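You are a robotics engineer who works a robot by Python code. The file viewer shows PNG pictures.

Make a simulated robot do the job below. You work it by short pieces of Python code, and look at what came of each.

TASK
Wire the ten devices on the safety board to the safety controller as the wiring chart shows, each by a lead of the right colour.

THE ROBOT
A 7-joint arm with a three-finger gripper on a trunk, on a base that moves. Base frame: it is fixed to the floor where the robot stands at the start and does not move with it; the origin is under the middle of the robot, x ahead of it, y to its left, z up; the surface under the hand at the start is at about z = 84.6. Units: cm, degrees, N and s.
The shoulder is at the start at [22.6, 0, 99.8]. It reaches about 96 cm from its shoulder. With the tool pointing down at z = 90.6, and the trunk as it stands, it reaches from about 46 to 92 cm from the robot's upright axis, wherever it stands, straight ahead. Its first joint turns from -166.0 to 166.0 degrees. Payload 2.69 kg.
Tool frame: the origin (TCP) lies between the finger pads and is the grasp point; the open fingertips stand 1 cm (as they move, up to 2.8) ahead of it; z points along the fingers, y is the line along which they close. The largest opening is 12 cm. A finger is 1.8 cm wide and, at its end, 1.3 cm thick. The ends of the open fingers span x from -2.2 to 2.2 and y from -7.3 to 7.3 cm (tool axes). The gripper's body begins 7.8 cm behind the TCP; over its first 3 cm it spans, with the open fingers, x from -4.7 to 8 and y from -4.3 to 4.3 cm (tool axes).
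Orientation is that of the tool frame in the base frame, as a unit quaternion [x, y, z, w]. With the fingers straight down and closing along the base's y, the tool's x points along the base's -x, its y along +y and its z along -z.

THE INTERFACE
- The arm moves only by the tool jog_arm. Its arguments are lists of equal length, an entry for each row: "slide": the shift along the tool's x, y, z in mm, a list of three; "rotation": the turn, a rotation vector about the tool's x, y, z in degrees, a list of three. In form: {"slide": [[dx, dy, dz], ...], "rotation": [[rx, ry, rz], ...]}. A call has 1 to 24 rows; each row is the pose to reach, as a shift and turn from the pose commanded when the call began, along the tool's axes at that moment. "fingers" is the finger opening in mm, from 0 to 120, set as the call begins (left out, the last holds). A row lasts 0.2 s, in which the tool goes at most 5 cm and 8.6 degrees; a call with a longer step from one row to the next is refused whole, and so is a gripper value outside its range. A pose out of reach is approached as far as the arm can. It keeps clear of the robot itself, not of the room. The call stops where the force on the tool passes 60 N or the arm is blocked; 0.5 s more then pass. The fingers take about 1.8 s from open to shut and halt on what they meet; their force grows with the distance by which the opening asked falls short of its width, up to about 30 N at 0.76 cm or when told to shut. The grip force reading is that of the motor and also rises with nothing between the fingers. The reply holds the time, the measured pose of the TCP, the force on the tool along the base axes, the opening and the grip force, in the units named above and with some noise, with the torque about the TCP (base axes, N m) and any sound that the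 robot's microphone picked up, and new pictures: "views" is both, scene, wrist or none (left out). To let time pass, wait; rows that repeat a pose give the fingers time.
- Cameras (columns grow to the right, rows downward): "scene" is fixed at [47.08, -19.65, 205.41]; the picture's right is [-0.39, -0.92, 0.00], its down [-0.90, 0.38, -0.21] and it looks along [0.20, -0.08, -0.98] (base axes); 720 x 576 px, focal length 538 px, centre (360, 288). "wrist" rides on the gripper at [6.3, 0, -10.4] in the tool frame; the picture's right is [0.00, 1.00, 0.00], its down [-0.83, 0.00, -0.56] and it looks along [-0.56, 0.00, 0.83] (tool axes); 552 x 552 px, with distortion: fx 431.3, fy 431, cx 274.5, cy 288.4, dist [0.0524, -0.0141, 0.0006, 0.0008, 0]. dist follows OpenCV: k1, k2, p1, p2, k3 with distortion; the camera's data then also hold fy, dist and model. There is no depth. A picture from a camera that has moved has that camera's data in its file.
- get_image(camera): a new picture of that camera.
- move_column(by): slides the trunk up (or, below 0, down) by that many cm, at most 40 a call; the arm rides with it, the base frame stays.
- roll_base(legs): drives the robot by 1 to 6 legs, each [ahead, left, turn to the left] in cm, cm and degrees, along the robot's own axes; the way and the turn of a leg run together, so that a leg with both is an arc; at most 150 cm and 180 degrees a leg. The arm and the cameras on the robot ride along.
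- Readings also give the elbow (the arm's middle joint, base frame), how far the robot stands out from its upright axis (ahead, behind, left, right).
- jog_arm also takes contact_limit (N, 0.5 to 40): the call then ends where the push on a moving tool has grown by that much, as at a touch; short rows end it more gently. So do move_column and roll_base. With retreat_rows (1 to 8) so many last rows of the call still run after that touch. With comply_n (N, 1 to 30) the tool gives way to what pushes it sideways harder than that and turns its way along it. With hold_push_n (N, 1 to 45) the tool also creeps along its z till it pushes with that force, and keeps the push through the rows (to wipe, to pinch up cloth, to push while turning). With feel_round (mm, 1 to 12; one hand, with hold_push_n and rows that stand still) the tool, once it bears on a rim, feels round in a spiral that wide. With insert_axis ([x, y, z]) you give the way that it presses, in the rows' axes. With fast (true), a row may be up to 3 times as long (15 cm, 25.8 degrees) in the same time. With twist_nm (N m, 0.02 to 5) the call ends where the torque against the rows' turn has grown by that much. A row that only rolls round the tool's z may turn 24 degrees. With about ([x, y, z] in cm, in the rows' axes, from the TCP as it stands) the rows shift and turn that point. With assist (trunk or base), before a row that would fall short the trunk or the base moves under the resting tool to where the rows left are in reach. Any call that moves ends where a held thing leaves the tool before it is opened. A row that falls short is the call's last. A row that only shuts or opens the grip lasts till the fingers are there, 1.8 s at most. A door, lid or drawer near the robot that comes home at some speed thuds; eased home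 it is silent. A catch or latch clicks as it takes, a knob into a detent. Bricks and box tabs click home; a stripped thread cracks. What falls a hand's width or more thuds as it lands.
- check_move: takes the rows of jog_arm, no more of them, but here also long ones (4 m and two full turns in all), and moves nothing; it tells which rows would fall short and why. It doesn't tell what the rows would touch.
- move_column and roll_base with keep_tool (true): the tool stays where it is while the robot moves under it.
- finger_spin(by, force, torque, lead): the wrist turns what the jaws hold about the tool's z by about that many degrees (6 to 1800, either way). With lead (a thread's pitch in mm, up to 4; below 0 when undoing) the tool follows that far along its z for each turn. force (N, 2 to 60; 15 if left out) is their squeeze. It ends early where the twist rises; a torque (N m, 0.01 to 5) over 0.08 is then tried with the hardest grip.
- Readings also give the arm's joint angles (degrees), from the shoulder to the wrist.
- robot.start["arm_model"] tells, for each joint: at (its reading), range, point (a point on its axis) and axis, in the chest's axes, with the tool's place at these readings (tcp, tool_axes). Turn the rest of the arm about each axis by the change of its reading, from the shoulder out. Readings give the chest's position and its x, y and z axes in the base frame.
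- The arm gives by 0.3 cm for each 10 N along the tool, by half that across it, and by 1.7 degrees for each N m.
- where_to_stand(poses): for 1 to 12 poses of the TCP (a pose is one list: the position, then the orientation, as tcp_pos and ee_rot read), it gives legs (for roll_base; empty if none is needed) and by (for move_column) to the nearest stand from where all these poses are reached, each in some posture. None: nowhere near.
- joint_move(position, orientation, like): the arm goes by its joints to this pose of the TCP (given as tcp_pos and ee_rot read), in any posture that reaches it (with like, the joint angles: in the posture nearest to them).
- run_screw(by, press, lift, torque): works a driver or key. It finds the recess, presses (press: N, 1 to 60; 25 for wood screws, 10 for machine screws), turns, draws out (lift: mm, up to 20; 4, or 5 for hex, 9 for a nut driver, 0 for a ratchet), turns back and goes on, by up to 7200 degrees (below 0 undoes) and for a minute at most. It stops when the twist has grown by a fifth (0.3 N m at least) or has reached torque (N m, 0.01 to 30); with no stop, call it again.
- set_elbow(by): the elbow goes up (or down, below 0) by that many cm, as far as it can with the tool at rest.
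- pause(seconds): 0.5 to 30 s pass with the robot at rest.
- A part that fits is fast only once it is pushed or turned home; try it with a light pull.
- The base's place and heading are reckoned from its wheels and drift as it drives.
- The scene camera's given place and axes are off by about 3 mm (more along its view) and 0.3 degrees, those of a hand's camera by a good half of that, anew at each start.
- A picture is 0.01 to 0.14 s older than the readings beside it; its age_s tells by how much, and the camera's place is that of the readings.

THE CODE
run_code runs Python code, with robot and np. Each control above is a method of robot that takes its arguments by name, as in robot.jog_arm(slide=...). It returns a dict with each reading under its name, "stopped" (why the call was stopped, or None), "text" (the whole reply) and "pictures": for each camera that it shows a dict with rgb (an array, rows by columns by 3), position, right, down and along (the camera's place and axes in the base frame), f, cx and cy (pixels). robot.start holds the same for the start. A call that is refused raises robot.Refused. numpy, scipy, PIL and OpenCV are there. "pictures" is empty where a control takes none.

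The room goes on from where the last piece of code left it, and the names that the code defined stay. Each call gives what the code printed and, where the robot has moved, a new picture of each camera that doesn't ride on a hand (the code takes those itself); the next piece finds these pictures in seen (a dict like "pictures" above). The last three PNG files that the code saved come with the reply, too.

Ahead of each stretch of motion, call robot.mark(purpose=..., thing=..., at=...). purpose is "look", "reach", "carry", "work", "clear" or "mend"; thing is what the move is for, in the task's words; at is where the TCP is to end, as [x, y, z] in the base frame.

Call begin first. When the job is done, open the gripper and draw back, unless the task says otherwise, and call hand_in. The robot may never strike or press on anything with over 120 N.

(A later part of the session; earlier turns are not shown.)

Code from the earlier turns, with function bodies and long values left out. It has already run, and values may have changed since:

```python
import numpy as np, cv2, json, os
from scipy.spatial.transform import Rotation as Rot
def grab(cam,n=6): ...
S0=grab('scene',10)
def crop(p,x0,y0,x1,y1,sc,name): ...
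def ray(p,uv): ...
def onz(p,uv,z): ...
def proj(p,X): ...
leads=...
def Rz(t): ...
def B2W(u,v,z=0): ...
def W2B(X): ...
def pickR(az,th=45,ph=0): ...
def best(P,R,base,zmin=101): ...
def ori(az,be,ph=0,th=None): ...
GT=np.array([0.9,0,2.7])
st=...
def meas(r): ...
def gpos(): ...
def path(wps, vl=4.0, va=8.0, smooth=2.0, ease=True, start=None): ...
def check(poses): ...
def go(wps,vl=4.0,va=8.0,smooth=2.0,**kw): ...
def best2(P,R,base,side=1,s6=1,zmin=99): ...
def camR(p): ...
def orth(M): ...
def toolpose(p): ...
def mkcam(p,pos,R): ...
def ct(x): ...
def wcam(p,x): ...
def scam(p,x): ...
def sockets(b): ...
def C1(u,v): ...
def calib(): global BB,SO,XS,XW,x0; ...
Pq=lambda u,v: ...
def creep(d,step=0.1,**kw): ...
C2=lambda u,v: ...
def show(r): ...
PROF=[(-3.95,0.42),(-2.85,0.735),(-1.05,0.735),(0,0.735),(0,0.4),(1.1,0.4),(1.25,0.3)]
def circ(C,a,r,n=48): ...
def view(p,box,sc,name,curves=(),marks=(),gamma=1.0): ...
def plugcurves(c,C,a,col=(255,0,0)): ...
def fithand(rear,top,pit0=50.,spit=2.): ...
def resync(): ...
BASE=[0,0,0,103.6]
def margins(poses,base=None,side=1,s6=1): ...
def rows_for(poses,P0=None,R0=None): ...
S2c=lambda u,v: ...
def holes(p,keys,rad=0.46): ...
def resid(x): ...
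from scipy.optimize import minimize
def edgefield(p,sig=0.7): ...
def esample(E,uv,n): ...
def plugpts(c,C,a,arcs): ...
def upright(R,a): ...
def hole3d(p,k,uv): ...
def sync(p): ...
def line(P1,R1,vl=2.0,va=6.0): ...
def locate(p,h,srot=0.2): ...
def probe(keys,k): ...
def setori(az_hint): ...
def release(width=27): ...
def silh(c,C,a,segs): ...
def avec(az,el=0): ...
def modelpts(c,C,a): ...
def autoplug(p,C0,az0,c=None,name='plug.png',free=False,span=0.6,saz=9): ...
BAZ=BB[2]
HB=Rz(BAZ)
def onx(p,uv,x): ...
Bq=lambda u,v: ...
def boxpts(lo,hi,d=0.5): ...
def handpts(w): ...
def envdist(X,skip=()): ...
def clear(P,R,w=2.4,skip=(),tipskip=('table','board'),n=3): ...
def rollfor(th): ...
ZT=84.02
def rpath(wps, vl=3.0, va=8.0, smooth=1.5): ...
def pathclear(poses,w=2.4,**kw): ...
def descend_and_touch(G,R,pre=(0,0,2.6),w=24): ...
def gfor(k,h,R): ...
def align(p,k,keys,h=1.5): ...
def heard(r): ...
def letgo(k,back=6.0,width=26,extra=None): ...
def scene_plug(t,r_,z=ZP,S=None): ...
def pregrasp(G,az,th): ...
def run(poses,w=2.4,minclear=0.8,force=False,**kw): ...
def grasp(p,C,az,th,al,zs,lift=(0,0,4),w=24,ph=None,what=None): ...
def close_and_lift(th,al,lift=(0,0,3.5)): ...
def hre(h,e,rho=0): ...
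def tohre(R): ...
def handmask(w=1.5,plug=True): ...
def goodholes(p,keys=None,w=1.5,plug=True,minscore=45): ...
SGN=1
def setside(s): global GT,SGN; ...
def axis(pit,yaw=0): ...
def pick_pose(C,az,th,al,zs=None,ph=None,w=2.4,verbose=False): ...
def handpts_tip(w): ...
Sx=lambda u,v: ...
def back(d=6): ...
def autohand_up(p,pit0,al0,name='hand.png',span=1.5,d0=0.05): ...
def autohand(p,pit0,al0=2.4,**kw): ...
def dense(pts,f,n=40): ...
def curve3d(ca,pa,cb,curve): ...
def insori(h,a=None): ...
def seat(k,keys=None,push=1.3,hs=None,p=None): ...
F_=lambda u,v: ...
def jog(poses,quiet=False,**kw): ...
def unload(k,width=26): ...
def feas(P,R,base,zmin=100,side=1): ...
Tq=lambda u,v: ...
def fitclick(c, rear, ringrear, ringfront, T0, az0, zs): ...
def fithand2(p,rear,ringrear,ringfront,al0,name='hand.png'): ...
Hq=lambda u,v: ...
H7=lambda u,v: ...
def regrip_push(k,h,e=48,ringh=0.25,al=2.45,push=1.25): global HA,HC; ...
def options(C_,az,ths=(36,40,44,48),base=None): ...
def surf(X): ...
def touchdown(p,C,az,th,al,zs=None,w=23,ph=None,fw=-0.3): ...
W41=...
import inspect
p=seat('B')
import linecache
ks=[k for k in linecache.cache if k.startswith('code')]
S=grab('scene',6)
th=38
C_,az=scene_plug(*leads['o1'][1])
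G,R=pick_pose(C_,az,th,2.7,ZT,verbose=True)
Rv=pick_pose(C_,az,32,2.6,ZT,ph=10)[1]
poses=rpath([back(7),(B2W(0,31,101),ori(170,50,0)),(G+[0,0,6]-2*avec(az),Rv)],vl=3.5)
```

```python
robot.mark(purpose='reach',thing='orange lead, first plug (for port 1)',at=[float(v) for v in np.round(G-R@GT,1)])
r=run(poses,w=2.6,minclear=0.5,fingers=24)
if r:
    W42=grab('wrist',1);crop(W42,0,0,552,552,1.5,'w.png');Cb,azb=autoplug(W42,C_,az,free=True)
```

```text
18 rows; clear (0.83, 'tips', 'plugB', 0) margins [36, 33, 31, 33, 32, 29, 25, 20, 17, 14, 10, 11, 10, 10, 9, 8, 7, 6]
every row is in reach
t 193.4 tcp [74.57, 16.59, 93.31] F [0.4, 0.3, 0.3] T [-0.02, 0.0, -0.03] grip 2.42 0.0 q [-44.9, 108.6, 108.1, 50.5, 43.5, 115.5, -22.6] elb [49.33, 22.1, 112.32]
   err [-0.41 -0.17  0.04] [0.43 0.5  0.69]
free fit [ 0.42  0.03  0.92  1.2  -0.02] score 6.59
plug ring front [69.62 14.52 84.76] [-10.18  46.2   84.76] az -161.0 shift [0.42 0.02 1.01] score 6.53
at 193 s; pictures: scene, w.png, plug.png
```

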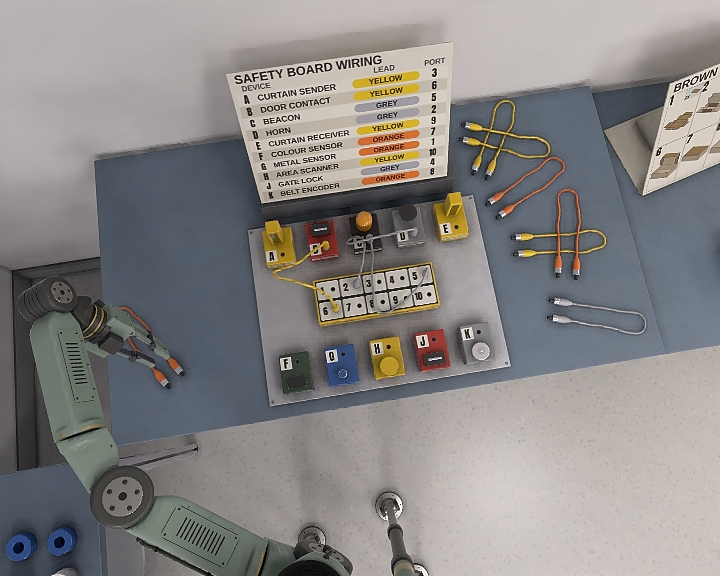

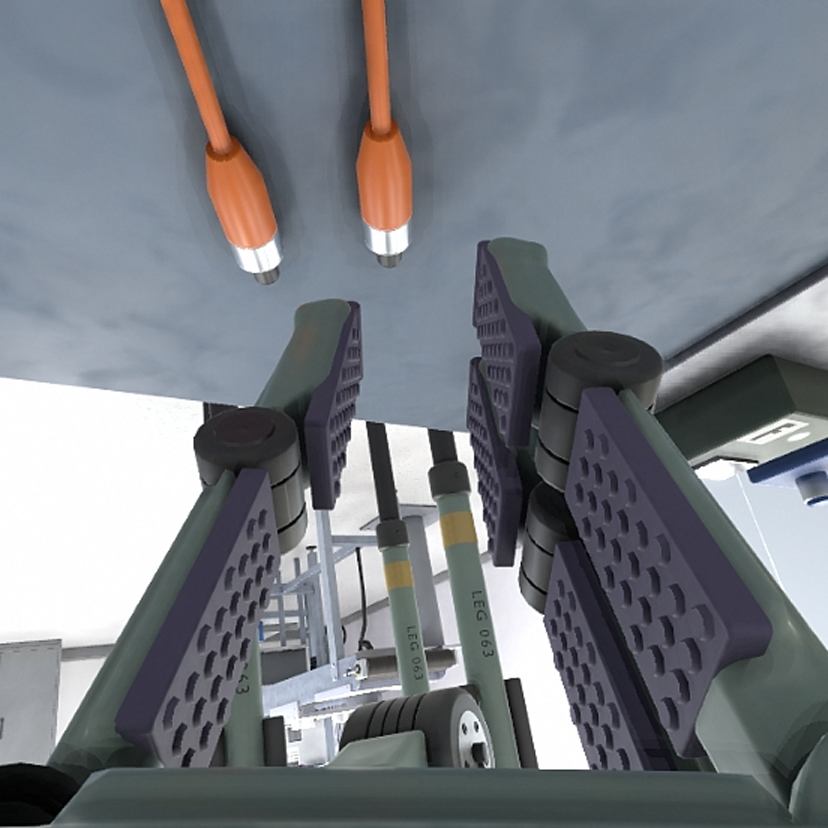

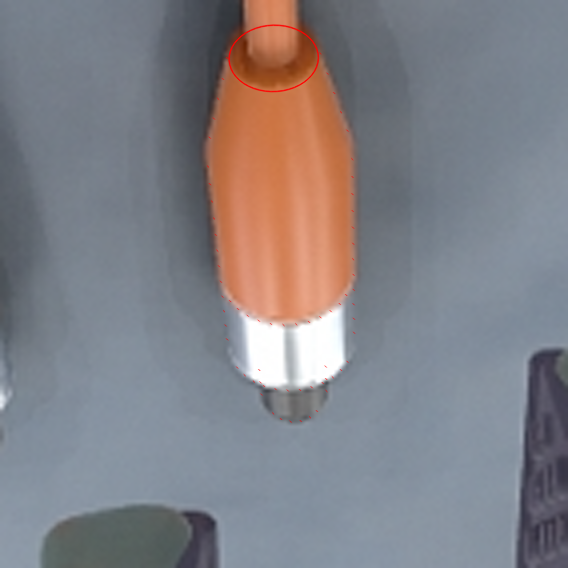

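```python
S=grab('scene',8);fs=view(S,(245,205,455,345),6,'s.png',gamma=0.9)
```

```text
at 193 s; pictures: s.png
```

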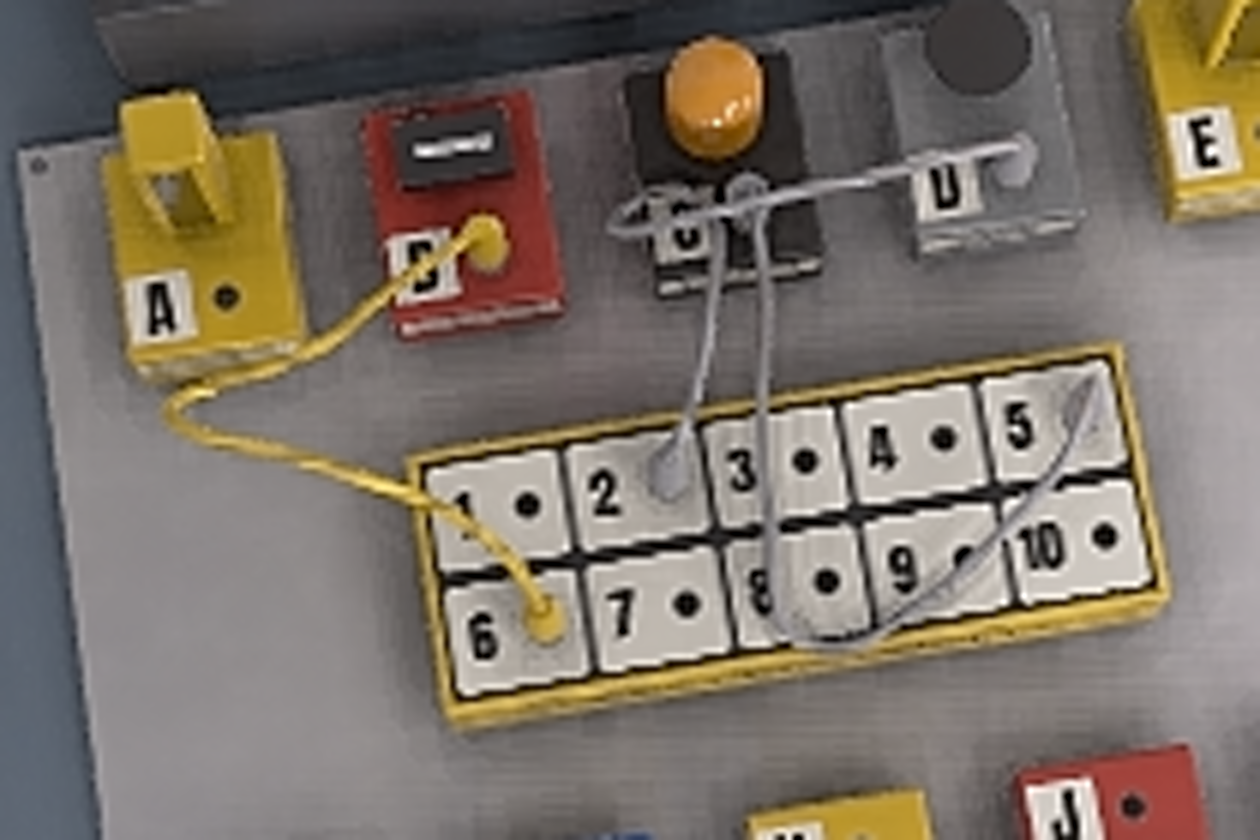

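```python
q=touchdown(W42,Cb,azb,38,2.7,ZT,w=23)
if q is not None: C3,az3=autoplug(q,Cb,azb,span=0.3,saz=6,free=True);Pc,Rc=toolpose(q);print('along',(C3-(Pc+Rc@GT))@avec(az3),'lat',(C3-(Pc+Rc@GT))@Rc[:,1])
```

```text
roll 14.0 depth 0.22
clear (3.4, 'links', 'table', 4) margin 7
every row is in reach
t 194.7 tcp [72.94, 16.1, 87.37] F [-0.3, -0.2, -0.5] T [-0.03, 0.0, 0.02] grip 2.42 0.0 q [-47.3, 102.6, 108.3, 54.1, 42.7, 113.4, -21.5] elb [49.08, 23.64, 108.69]
   err [ 0.06 -0.17 -0.12] [ 0.37 -0.17 -0.03]
t 196.2 tcp [72.91, 16.08, 87.2] F [-0.3, 0.2, -0.1] T [0.04, 0.0, -0.01] grip 2.37 0.1 q [-47.3, 102.5, 108.4, 54.1, 42.9, 113.3, -21.4] elb [48.99, 23.83, 108.39]
   extra {'stopped in row 5': "the force on the tool changed by as much as was asked; the commanded pose now lies on the row's line, as far along as the tool got"} 
   err [ 0.03 -0.19  0.51] [ 0.36 -0.33 -0.13]
grip point - plan [ 0.06 -0.01  0.12] [0.   0.   0.13]
free fit [ 0.13  0.03  0.95 -0.    0.  ] score 5.58
plug ring front [69.52 14.42 84.76] [-10.26  46.08  84.76] az -160.1 shift [0.13 0.03 0.95] score 5.58
along 2.8761862507182268 lat 0.005677129725906268
at 196 s; pictures: scene, touch.png, plug.png
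```

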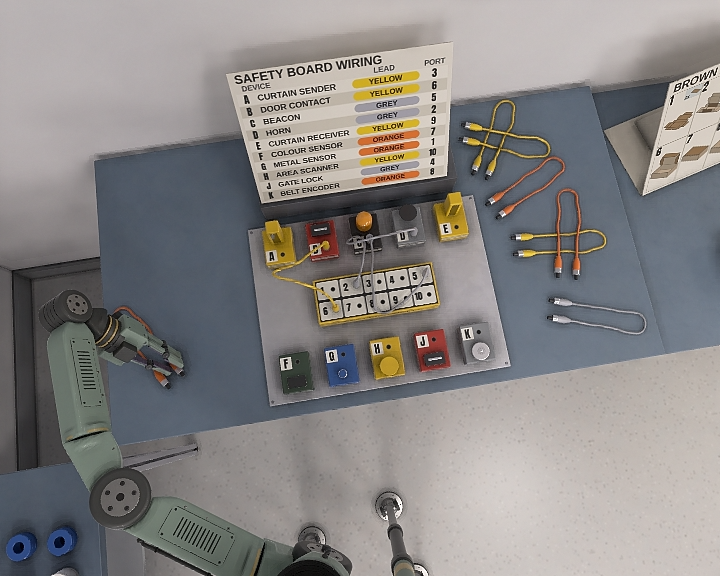

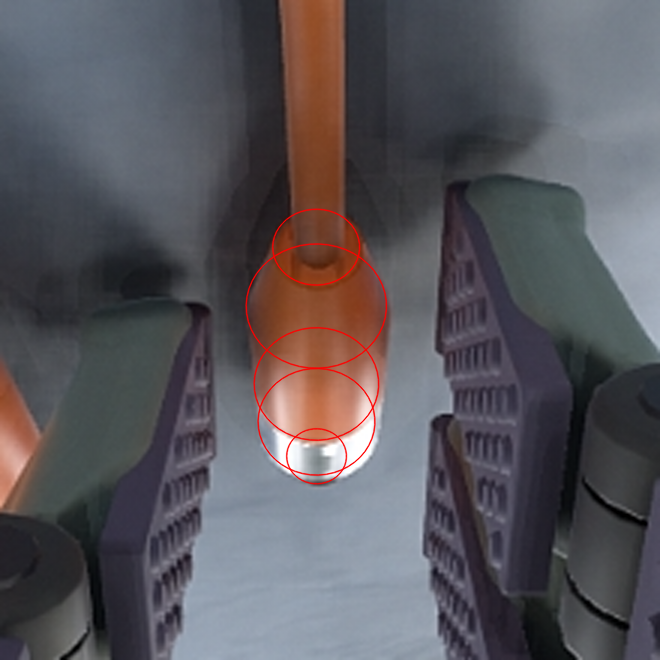

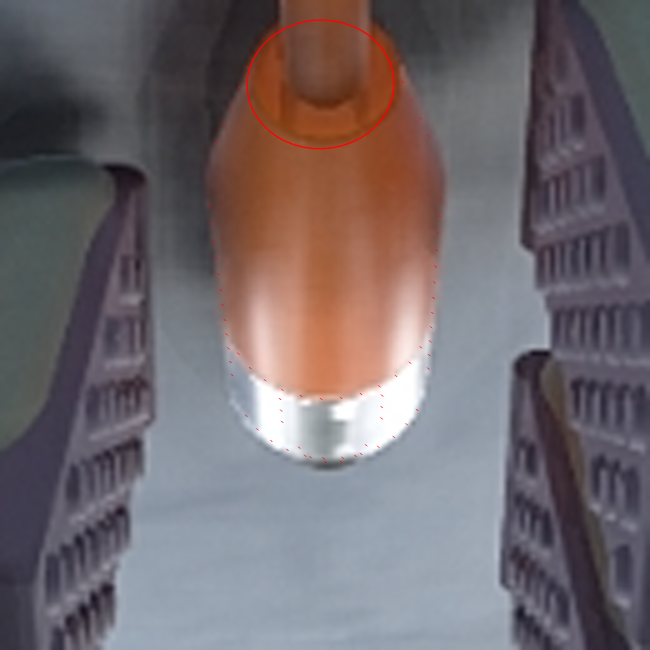

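```python
robot.mark(purpose='carry',thing='orange lead, first plug to port 1',at=[float(v) for v in np.round(SO['1']+[0,0,4],1)])
def close_at(d,th,al,lift=None):
    P1=st['P']+d
    r=jog([(P1,st['R'])],fingers=0) if np.linalg.norm(d)<0.05 else None
    if r is None:
        jog([(P1,st['R'])],quiet=True);r=jog([(P1,st['R'])],fingers=0)
    p=grab('wrist',1);Pc,Rc=toolpose(p)
    if np.linalg.norm(Pc-st['P'])>0.28: st['P']=Pc
    if not 1.2<r['grip_width']<1.75: print('ODD GRIP');return p,None,None
    C,a=autohand(p,th-.5,al)
    return p,C,a
W43,HC,HA=close_at(0.16*avec(az3),38,2.7)
if HC is not None:
    for h in (-110,-90,-75):
        Ri=insori(h);print(h,clear(SO['1']-Ri@HC,Ri,1.5),feas(SO['1']-Ri@HC,Ri,BASE))
```

```text
t 197.4 tcp [72.65, 15.99, 87.2] F [-0.4, -0.6, 1.0] T [-0.05, 0.01, -0.01] grip 1.51 30.5 q [-47.8, 102.4, 108.2, 54.6, 42.6, 113.3, -21.4] elb [48.79, 24.07, 108.77]
   extra {'mean force': [0.09, -0.04, 0.21]} 
   err [-0.08 -0.22 -0.07] [-0.18 -0.01 -0.13]
in hand: pitch 37.4 yaw -0.3 along 2.55 depth 0.11 y 0.02 score 6.83 [-1.2   0.01  4.16]
-110 [(0.09, 'tips', 'ctl'), (1.75, 'tips', 'plug6'), (2.91, 'links', 'ctl')] 29
-90 [(0.09, 'tips', 'ctl'), (1.83, 'tips', 'plug6'), (2.94, 'links', 'ctl')] 39
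-75 [(0.09, 'tips', 'ctl'), (1.67, 'tips', 'plug6'), (2.33, 'links', 'plug6')] 40
at 197 s; pictures: scene, hand.png
```

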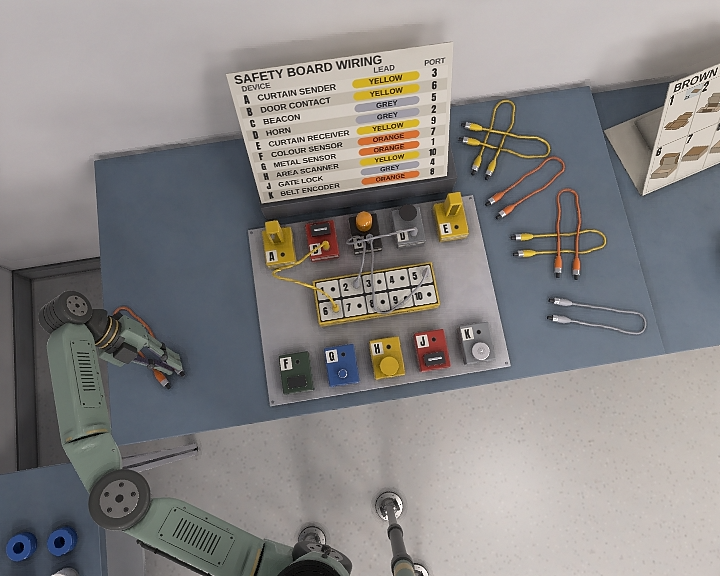

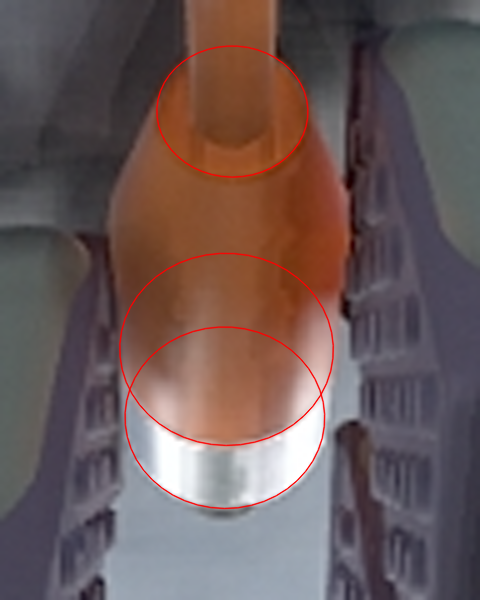

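```python
Ri=insori(-75)
wps=[(gpos()+HB@[0,-0.5,3.5],st['R']),(B2W(-5,36,95),ori(165,40,0)),(B2W(1,19,101.5),ori(118,80,0)),(B2W(2.8,11,100),Ri),(gfor('1',5.0,Ri),Ri)]
poses=rpath(wps,vl=3.0)
r=run(poses,w=1.5,minclear=0.5)
if r:
    W44=grab('wrist',1);crop(W44,0,0,552,552,2,'w.png');S2=grab('scene',1);crop(S2,190,190,400,390,5,'s.png');HC2,HA2=autohand(W44,37.4,2.55)
```

```text
21 rows; clear (2.09, 'tips', 'plug6', 20) margins [8, 8, 9, 10, 11, 11, 11, 13, 15, 16, 19, 22, 23, 27, 30, 32, 37, 38, 41, 43, 43]
every row is in reach
t 202.0 tcp [72.79, -21.3, 97.06] F [0.3, 0.6, -0.4] T [-0.02, 0.04, 0.01] grip 1.51 30.4 q [-43.9, 80.6, 67.6, 101.8, 67.0, 69.1, 33.1] elb [50.67, 22.4, 97.44]
   err [-0.34 -0.29 -0.21] [ 0.25 -0.3  -0.11]
in hand: pitch 37.1 yaw -0.0 along 2.53 depth 0.12 y 0.02 score 7.16 [-1.19  0.02  4.13]
at 202 s; pictures: scene, w.png, s.png, hand.png
```

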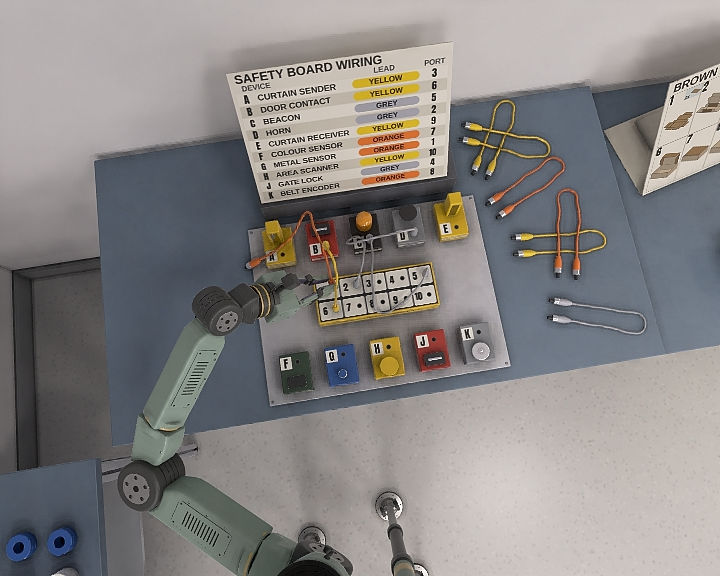

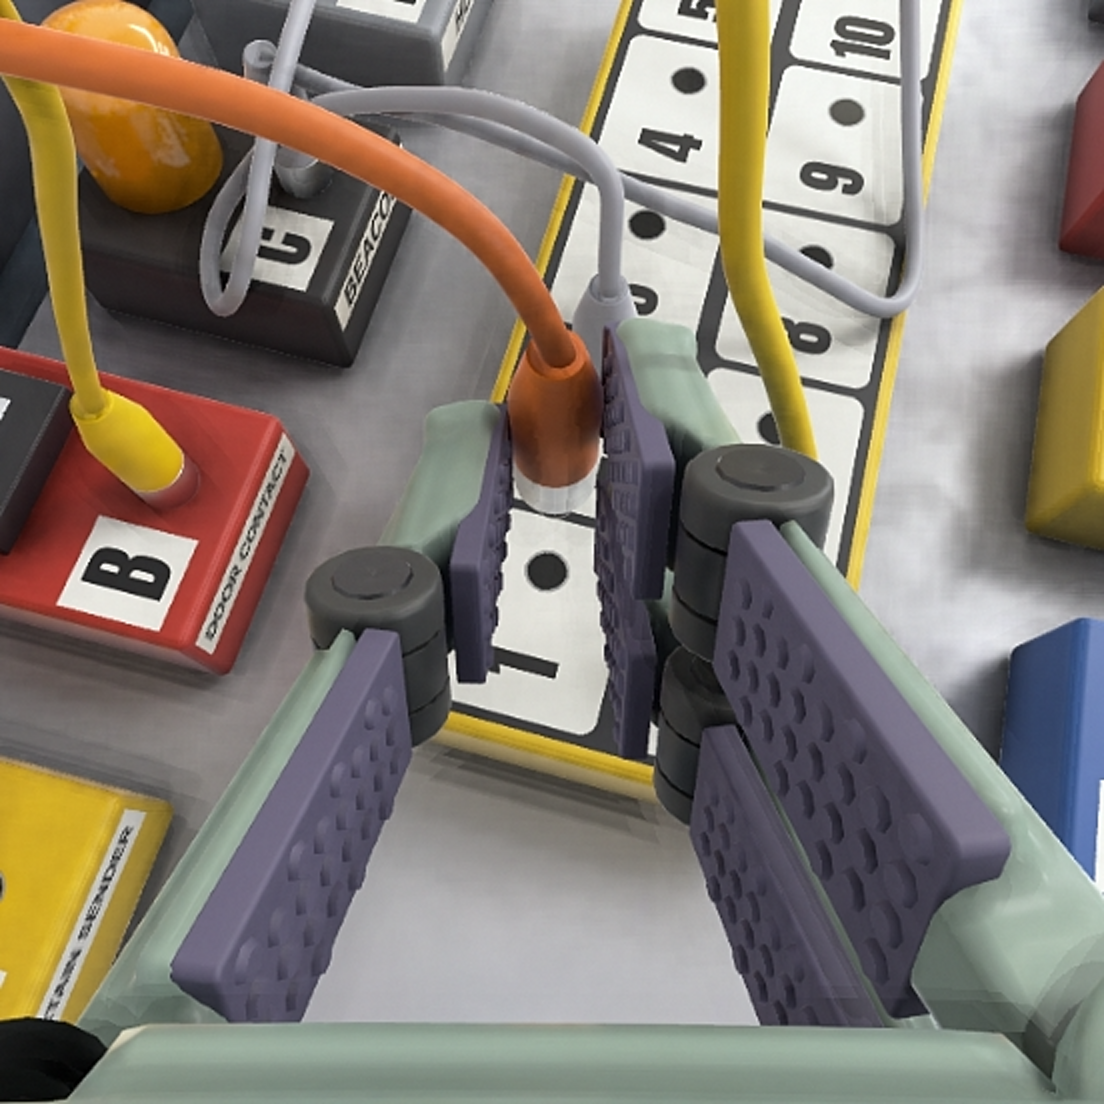

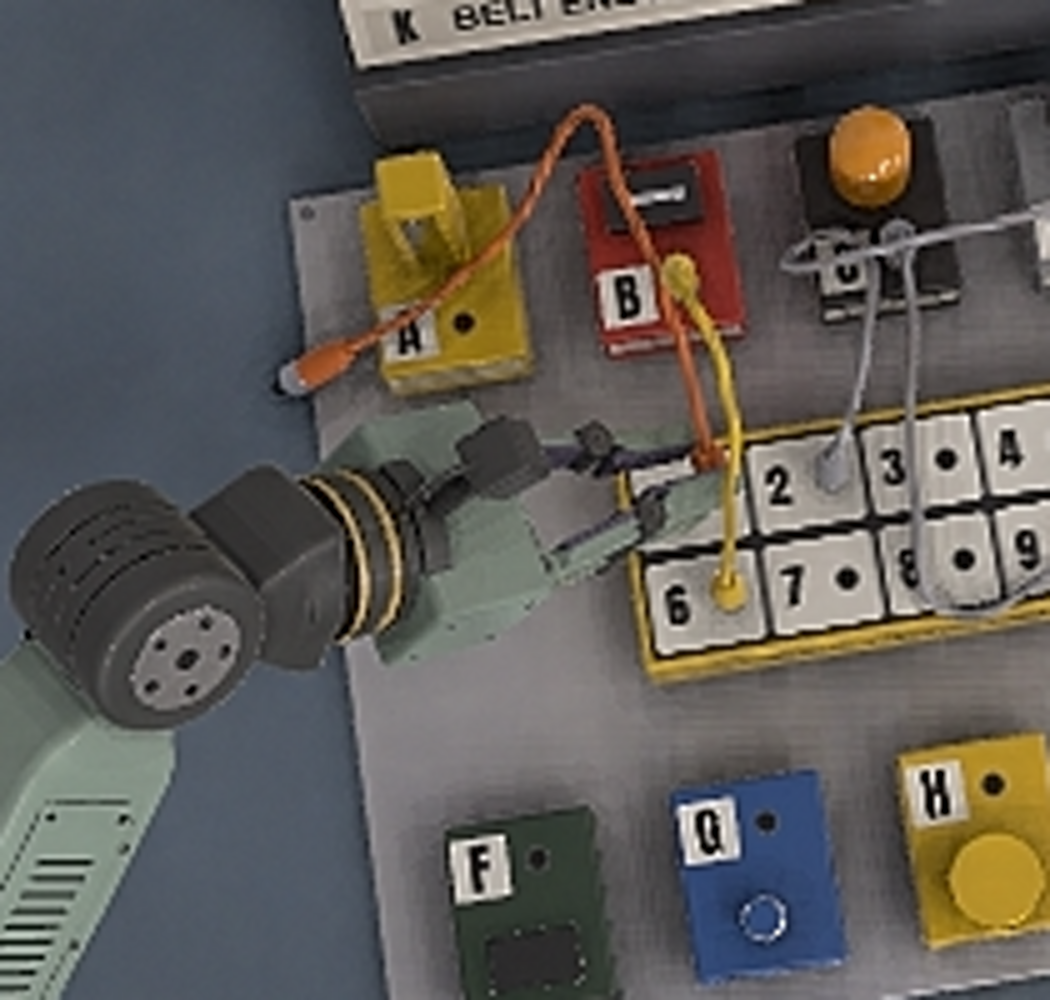

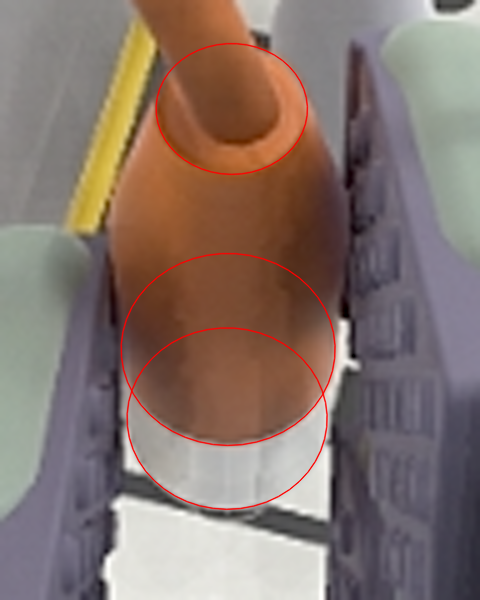

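```python
def seat(k,keys=None,push=1.3,hs=None,p=None,tilt=None):
    if hs is None: p=grab('wrist',1);hs=goodholes(p,keys)
    Pl,Rl=locate(p,hs) if hs else (st['P'],st['R'])
    d=Pl+Rl@HC-SO[k];print('ring - hole',d)
    if np.hypot(d[0],d[1])>0.4: print('too far off');return p
    robot.mark(purpose='work',thing='push the plug into socket '+k,at=[float(v) for v in np.round(SO[k]-Rl@HC,1)])
    st['P'],st['R']=Pl,Rl;P0=Pl-[d[0],d[1],0];n=int(np.ceil((d[2]-0.6)/0.13))
    r=jog([(P0-[0,0,0.03],Rl)]+[(P0-[0,0,(d[2]-0.6)*(i+1)/n],Rl) for i in range(n)],contact_limit=6)
    if r['stopped']: print('met something early');return grab('wrist',1)
    G0=gpos();R0=st['R'];ax=np.cross(R0[:,2],[0,0,-1.]);ax/=np.linalg.norm(ax)
    def low(t):
        R=Rot.from_rotvec(ax*np.radians(t)).as_matrix()@R0;return (G0[2]-0.6+((handpts_tip(1.5)-GT)@R.T)[:,2]).min()-SO[k][2]
    if tilt is None:
        tilt=0
        while low(tilt)<0.33 and tilt<10: tilt+=1
    print('finger gap %.2f, tilt %d -> %.2f'%(low(0),tilt,low(tilt)))
    n=int(np.ceil((0.6+push)/0.16));poses=[]
    for i in range(1,n+1):
        R=Rot.from_rotvec(ax*np.radians(tilt*min(1,i/4))).as_matrix()@R0;poses.append((G0-[0,0,(0.6+push)*i/n]-R@GT,R))
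    r=jog(poses,contact_limit=27)
    return grab('wrist',1)
HC,HA=HC2,HA2
r=align(W44,'1',None)
p=seat('1');print(heard(st['last']))
view(p,(120,60,440,380),3,'w.png');S2=grab('scene',3);fs=view(S2,(220,200,350,330),8,'s.png')
```

```text
holes {'1': ([0.1, 0.07], 107), '3': ([0.12, 0.15], 92), '4': ([0.12, 0.17], 98), '7': ([0.22, 0.08], 60), '8': ([0.1, 0.09], 51), '9': ([0.15, 0.17], 86)}
locate shift [-0.15 -0.01  0.17  0.05 -0.13  0.11] res 1.47
now: ring - hole [-0.18 -0.16  4.94] axis [ 0.    0.01 -1.  ]
t 203.3 tcp [73.07, -21.05, 93.59] F [0.4, -0.3, 0.0] T [0.02, -0.01, -0.01] grip 1.51 29.9 q [-45.1, 77.3, 70.2, 102.6, 68.9, 67.7, 35.2] elb [50.29, 22.88, 95.38]
   err [-0.06 -0.04 -0.15] [0.17 0.21 0.03]
holes {'3': ([0.21, 0.11], 96), '7': ([0.22, 0.09], 103)}
locate shift [-0.2  -0.06  0.04 -0.01  0.01  0.02] res 0.07
ring - hole [0.02 0.01 1.52]
t 205.4 tcp [72.98, -20.92, 92.76] F [-0.3, 0.2, 2.6] T [-0.1, 0.0, -0.03] grip 1.51 30.0 q [-45.5, 76.1, 70.9, 102.7, 69.3, 67.2, 36.0] elb [49.77, 22.76, 94.26]
   err [-0.17  0.1  -0.09] [-0.67  0.14 -0.09]
finger gap 0.07, tilt 8 -> 0.36
t 208.0 tcp [73.03, -21.27, 92.11] F [1.0, -4.5, 18.0] T [-0.5, -0.01, 0.02] grip 1.51 29.5 q [-43.8, 80.6, 72.6, 102.4, 71.4, 69.1, 33.2] elb [50.43, 22.3, 96.76]
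   extra {'heard': 'snap'} 
   err [-0.12 -0.09  0.79] [-1.92 -0.73 -0.12]
snap
at 208 s; pictures: scene, w.png, s.png
```

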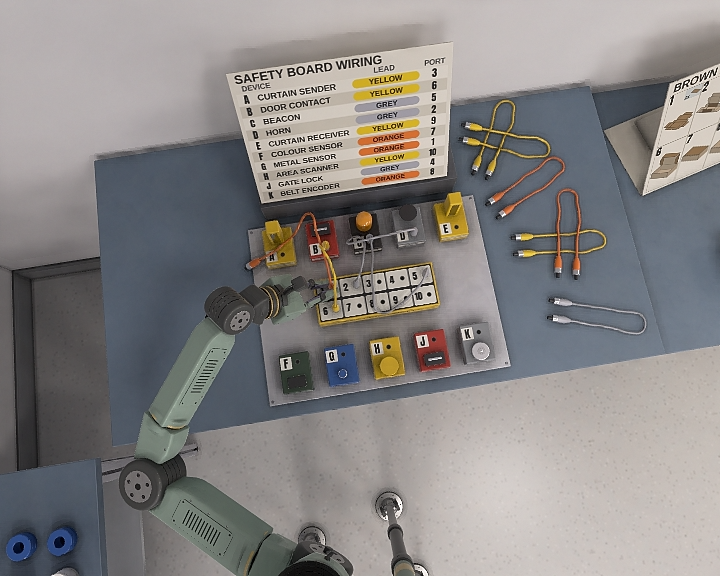

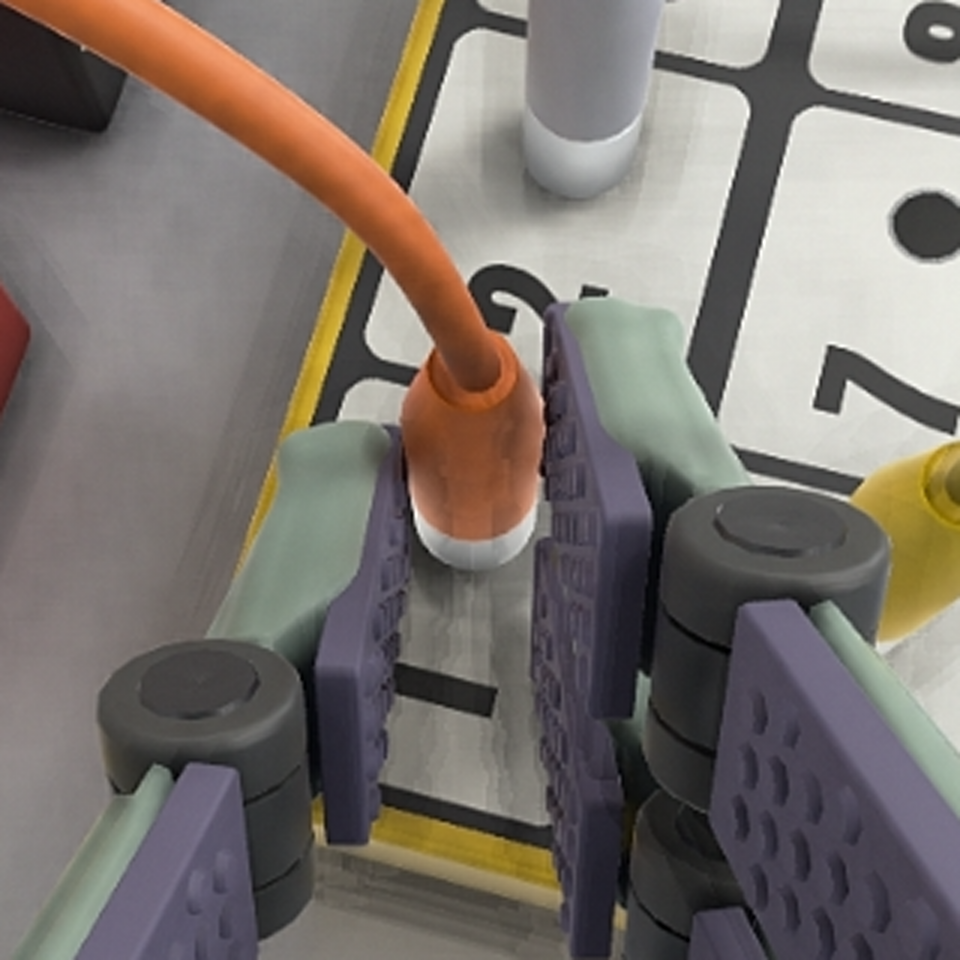

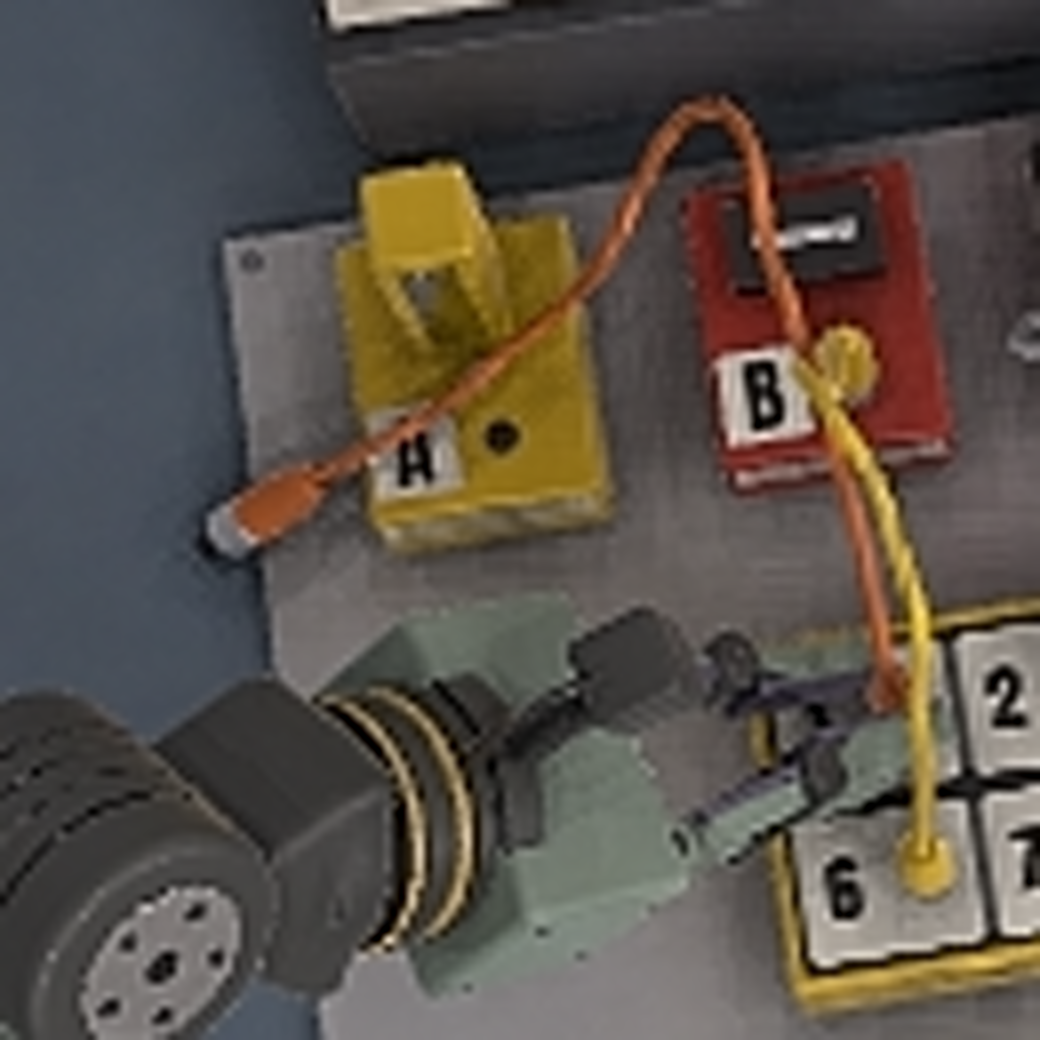

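```python
S2=grab('scene',10);fs=view(S2,(238,246,274,282),24,'s.png')
sc=scam(S0,XS)
def propped(tip,rear,ztip):
    T=onz(sc,tip,ztip);o,d=ray(sc,rear);b=(o-T)@d;disc=b*b-((o-T)@(o-T)-5.1**2);Rr=o+d*(-b-np.sqrt(max(disc,0)));a=(T-Rr)/np.linalg.norm(T-Rr)
    return T-1.1*a,a
def azel(a): return np.degrees(np.arctan2(a[1],a[0])),np.degrees(np.arcsin(a[2]))
C_,a_=propped((220+210/8,200+543/8),(220+320/8-.5,200+478/8-.5),84.35);print(W2B(C_),azel(a_)[0]-BAZ,azel(a_)[1])
view(S2,(238,246,274,282),24,'s2.png',plugcurves(sc,C_,a_));print(PROF)
```

```text
[11.58 28.32 85.07] 98.05508918802046 -41.22051957579364
[(-3.95, 0.42), (-2.85, 0.735), (-1.05, 0.735), (0, 0.735), (0, 0.4), (1.1, 0.4), (1.25, 0.3)]
at 208 s; pictures: s.png, s2.png
```

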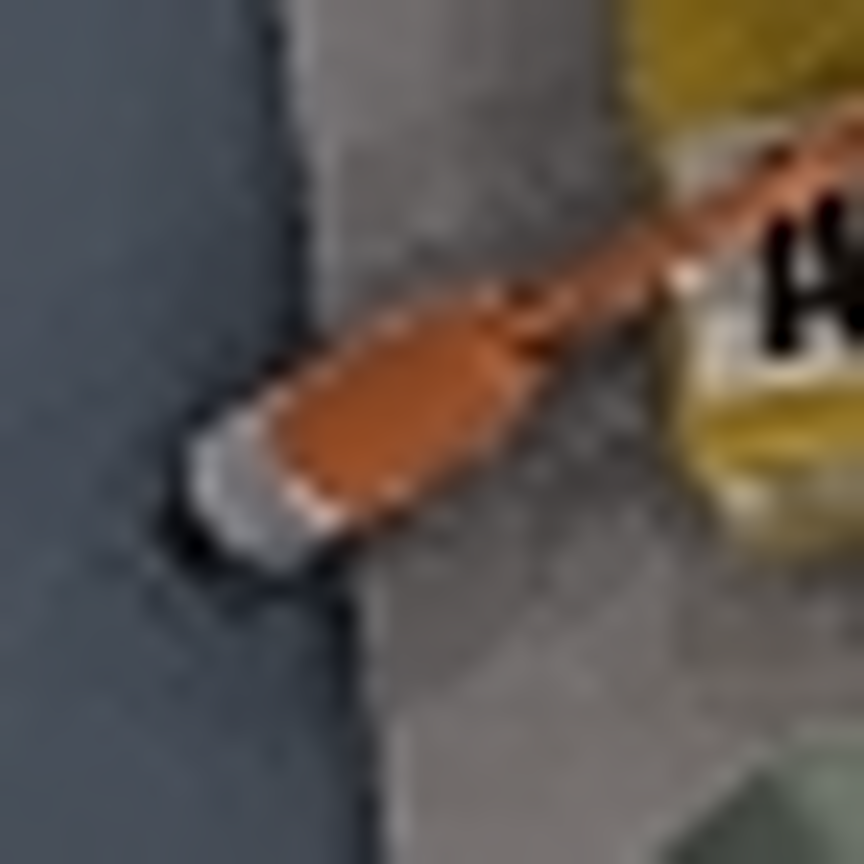

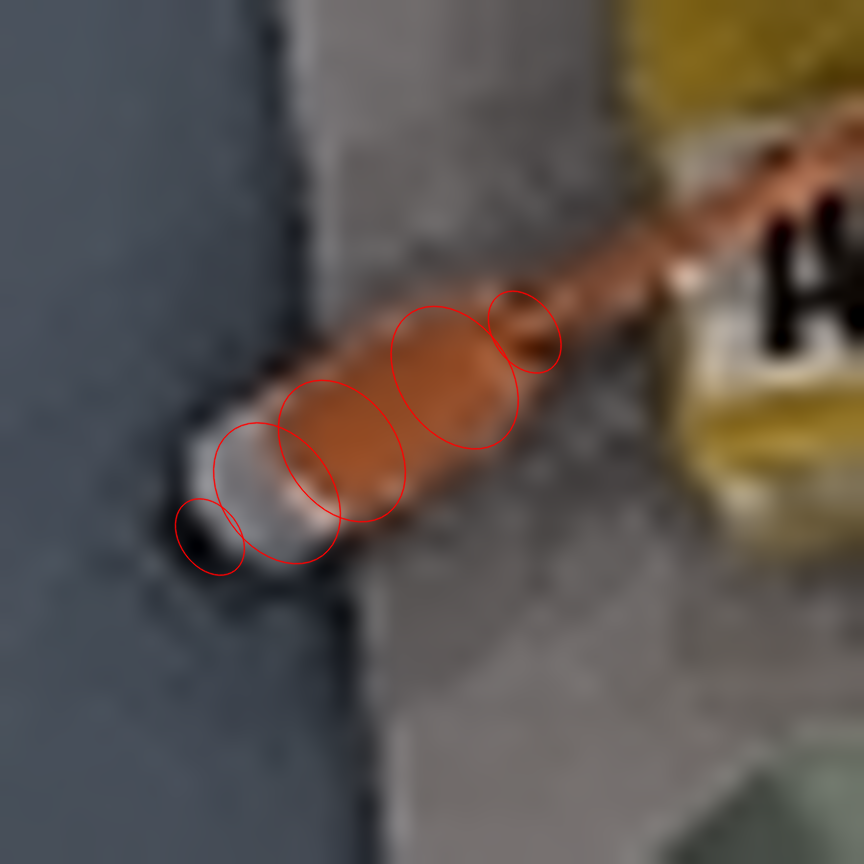

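```python
def grip3(C,a,e=45,al=2.75,dep=0.5,rho=0):
    az,el=azel(a);R=pickR(az,e+el,0);R=Rot.from_rotvec(a*np.radians(rho)).as_matrix()@R
    if SGN<0: R=R@Rz(180)
    at=axis(e,0);n=np.array([at[2]*SGN,0,-at[0]*SGN]);return C-al*a+dep*(R@n),R
C_=C_+0.1*a_*[1,1,0]
G,R=grip3(C_,a_);print(W2B(G),clear(G-R@GT,R,2.6,tipskip=(),n=4),feas(G-R@GT,R,BASE))
unload('1')
poses=rpath([back(7),(B2W(4,24,99),ori(100,60,0)),(G-5.5*R[:,2],R)],vl=3.2)
robot.mark(purpose='reach',thing='orange lead, second plug (for metal sensor G)',at=[float(v) for v in np.round(G-R@GT,1)])
r=run(poses,w=2.6,minclear=0.4)
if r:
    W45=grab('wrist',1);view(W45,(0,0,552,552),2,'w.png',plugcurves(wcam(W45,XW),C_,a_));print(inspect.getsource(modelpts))
```

```text
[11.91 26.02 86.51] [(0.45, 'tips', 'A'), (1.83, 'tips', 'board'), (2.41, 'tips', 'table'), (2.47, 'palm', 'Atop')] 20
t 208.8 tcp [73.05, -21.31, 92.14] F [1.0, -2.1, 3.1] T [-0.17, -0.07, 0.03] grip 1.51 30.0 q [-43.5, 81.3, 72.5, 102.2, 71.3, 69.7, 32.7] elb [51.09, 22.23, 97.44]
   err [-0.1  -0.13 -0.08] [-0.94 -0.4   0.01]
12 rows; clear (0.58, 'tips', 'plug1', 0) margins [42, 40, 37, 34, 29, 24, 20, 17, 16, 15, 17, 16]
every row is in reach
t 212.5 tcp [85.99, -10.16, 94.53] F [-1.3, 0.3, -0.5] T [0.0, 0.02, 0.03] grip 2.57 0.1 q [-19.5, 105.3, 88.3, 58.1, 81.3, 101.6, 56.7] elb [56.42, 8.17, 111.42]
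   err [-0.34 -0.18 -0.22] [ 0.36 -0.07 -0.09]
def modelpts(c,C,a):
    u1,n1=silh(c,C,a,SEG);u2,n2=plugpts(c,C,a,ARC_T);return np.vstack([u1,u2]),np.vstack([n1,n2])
at 212 s; pictures: scene, w.png
```

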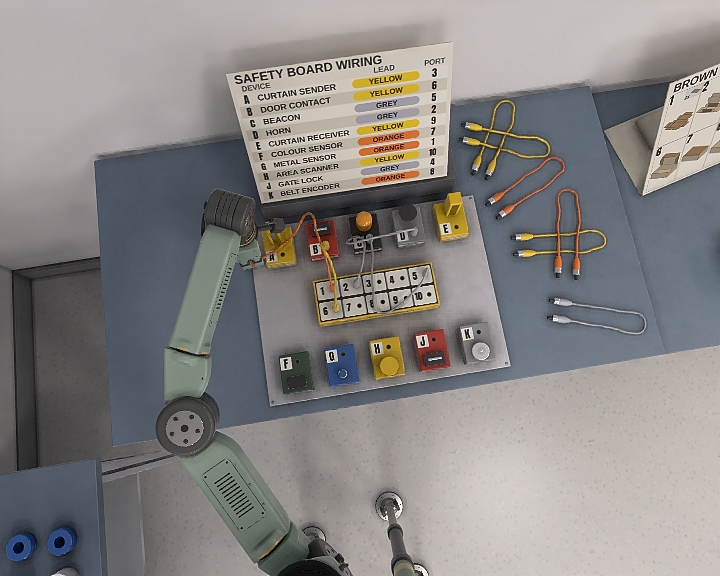

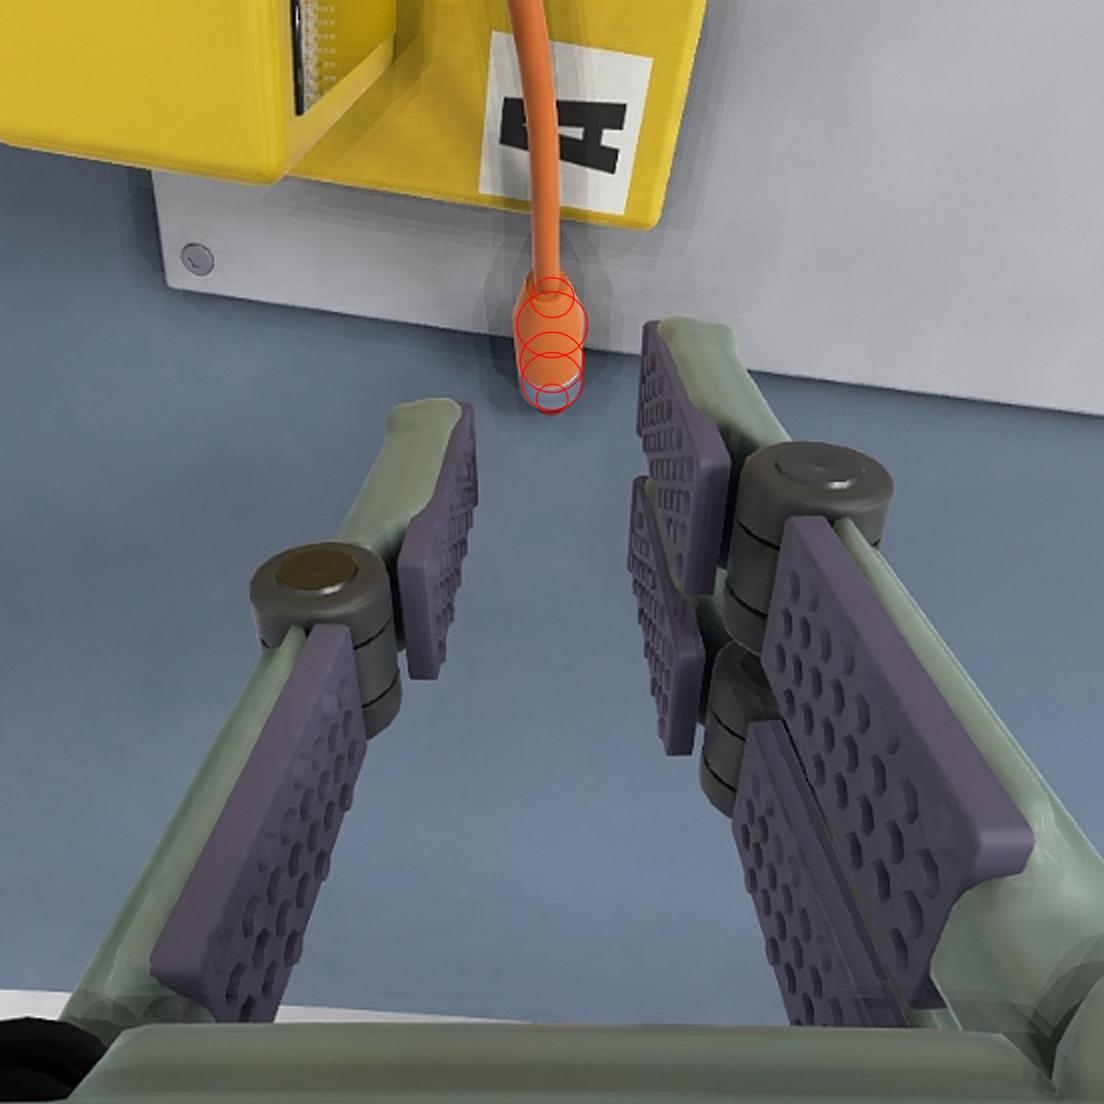

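```python
def autoplug3(p,C0,a0,zs=None,name='plug.png',rear=None,span=0.45,c=None):
    c=wcam(p,XW) if c is None else c;E=edgefield(p);az0,el0=azel(a0);h0=avec(az0);l0=avec(az0+90)
    def un(x):
        a=avec(az0+x[2],el0+x[3]);C=C0-1.5*a0+x[0]*h0+x[1]*l0+1.5*a
        if zs is None: C=C+[0,0,x[4]]
        else:
            ce=np.hypot(a[0],a[1]);C[2]=zs-min(s*a[2]-r*ce for s,r in PROF)
        return C,a
    def cost(x):
        C,a=un(x);uv,n=modelpts(c,C,a);k=-esample(E,uv,n).mean()+(x[4]/0.6)**2*0.3
        if rear is not None: k+=0.15*np.sum((proj(c,C-4*a)[0]-rear)**2)
        return k
    cand=sorted([(cost([i,j,k,l,0]),i,j,k,l) for i in np.arange(-span,span+.01,.15) for j in np.arange(-span,span+.01,.09) for k in (-6,-3,0,3,6) for l in (-6,0,6)])[:5]
    opt=lambda x,d:minimize(cost,x,method='Nelder-Mead',options=dict(xatol=3e-3,fatol=1e-3,initial_simplex=np.array(x)+np.vstack([np.zeros(len(x)),np.diag(d)])))
    s=min([opt([i,j,k,l,0],[.08,.04,1.5,3,.15]) for _,i,j,k,l in cand],key=lambda s:s.fun);C,a=un(s.x)
    print('plug ring front',W2B(C),'az %.1f el %.1f'%(azel(a)[0]-BAZ,azel(a)[1]),'shift',s.x,'score %.2f'%-s.fun)
    uv,n=modelpts(c,C,a);m=uv.mean(0);R_=max(np.ptp(uv,axis=0))/2+25
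    view(p,(m[0]-R_,m[1]-R_,m[0]+R_,m[1]+R_),max(2,int(400/R_)),name,curves=[(np.vstack([q,q+.15]),(0,255,0)) for q in uv]+[(proj(c,circ(C-3.95*a,a,.43)),(0,255,0))],gamma=.9)
    return C,a
C3,a3=autoplug3(W45,C_,a_,zs=ZT,rear=np.array([547.5/2-.25,291/2-.25]))
view(S2,(238,246,274,282),16,'s2.png',plugcurves(sc,C3,a3));
```

```text
plug ring front [11.63 28.39 85.05] az 98.5 el -39.9 shift [-0.03 -0.07  0.48  1.28  0.04] score 6.72
at 212 s; pictures: plug.png, s2.png
```

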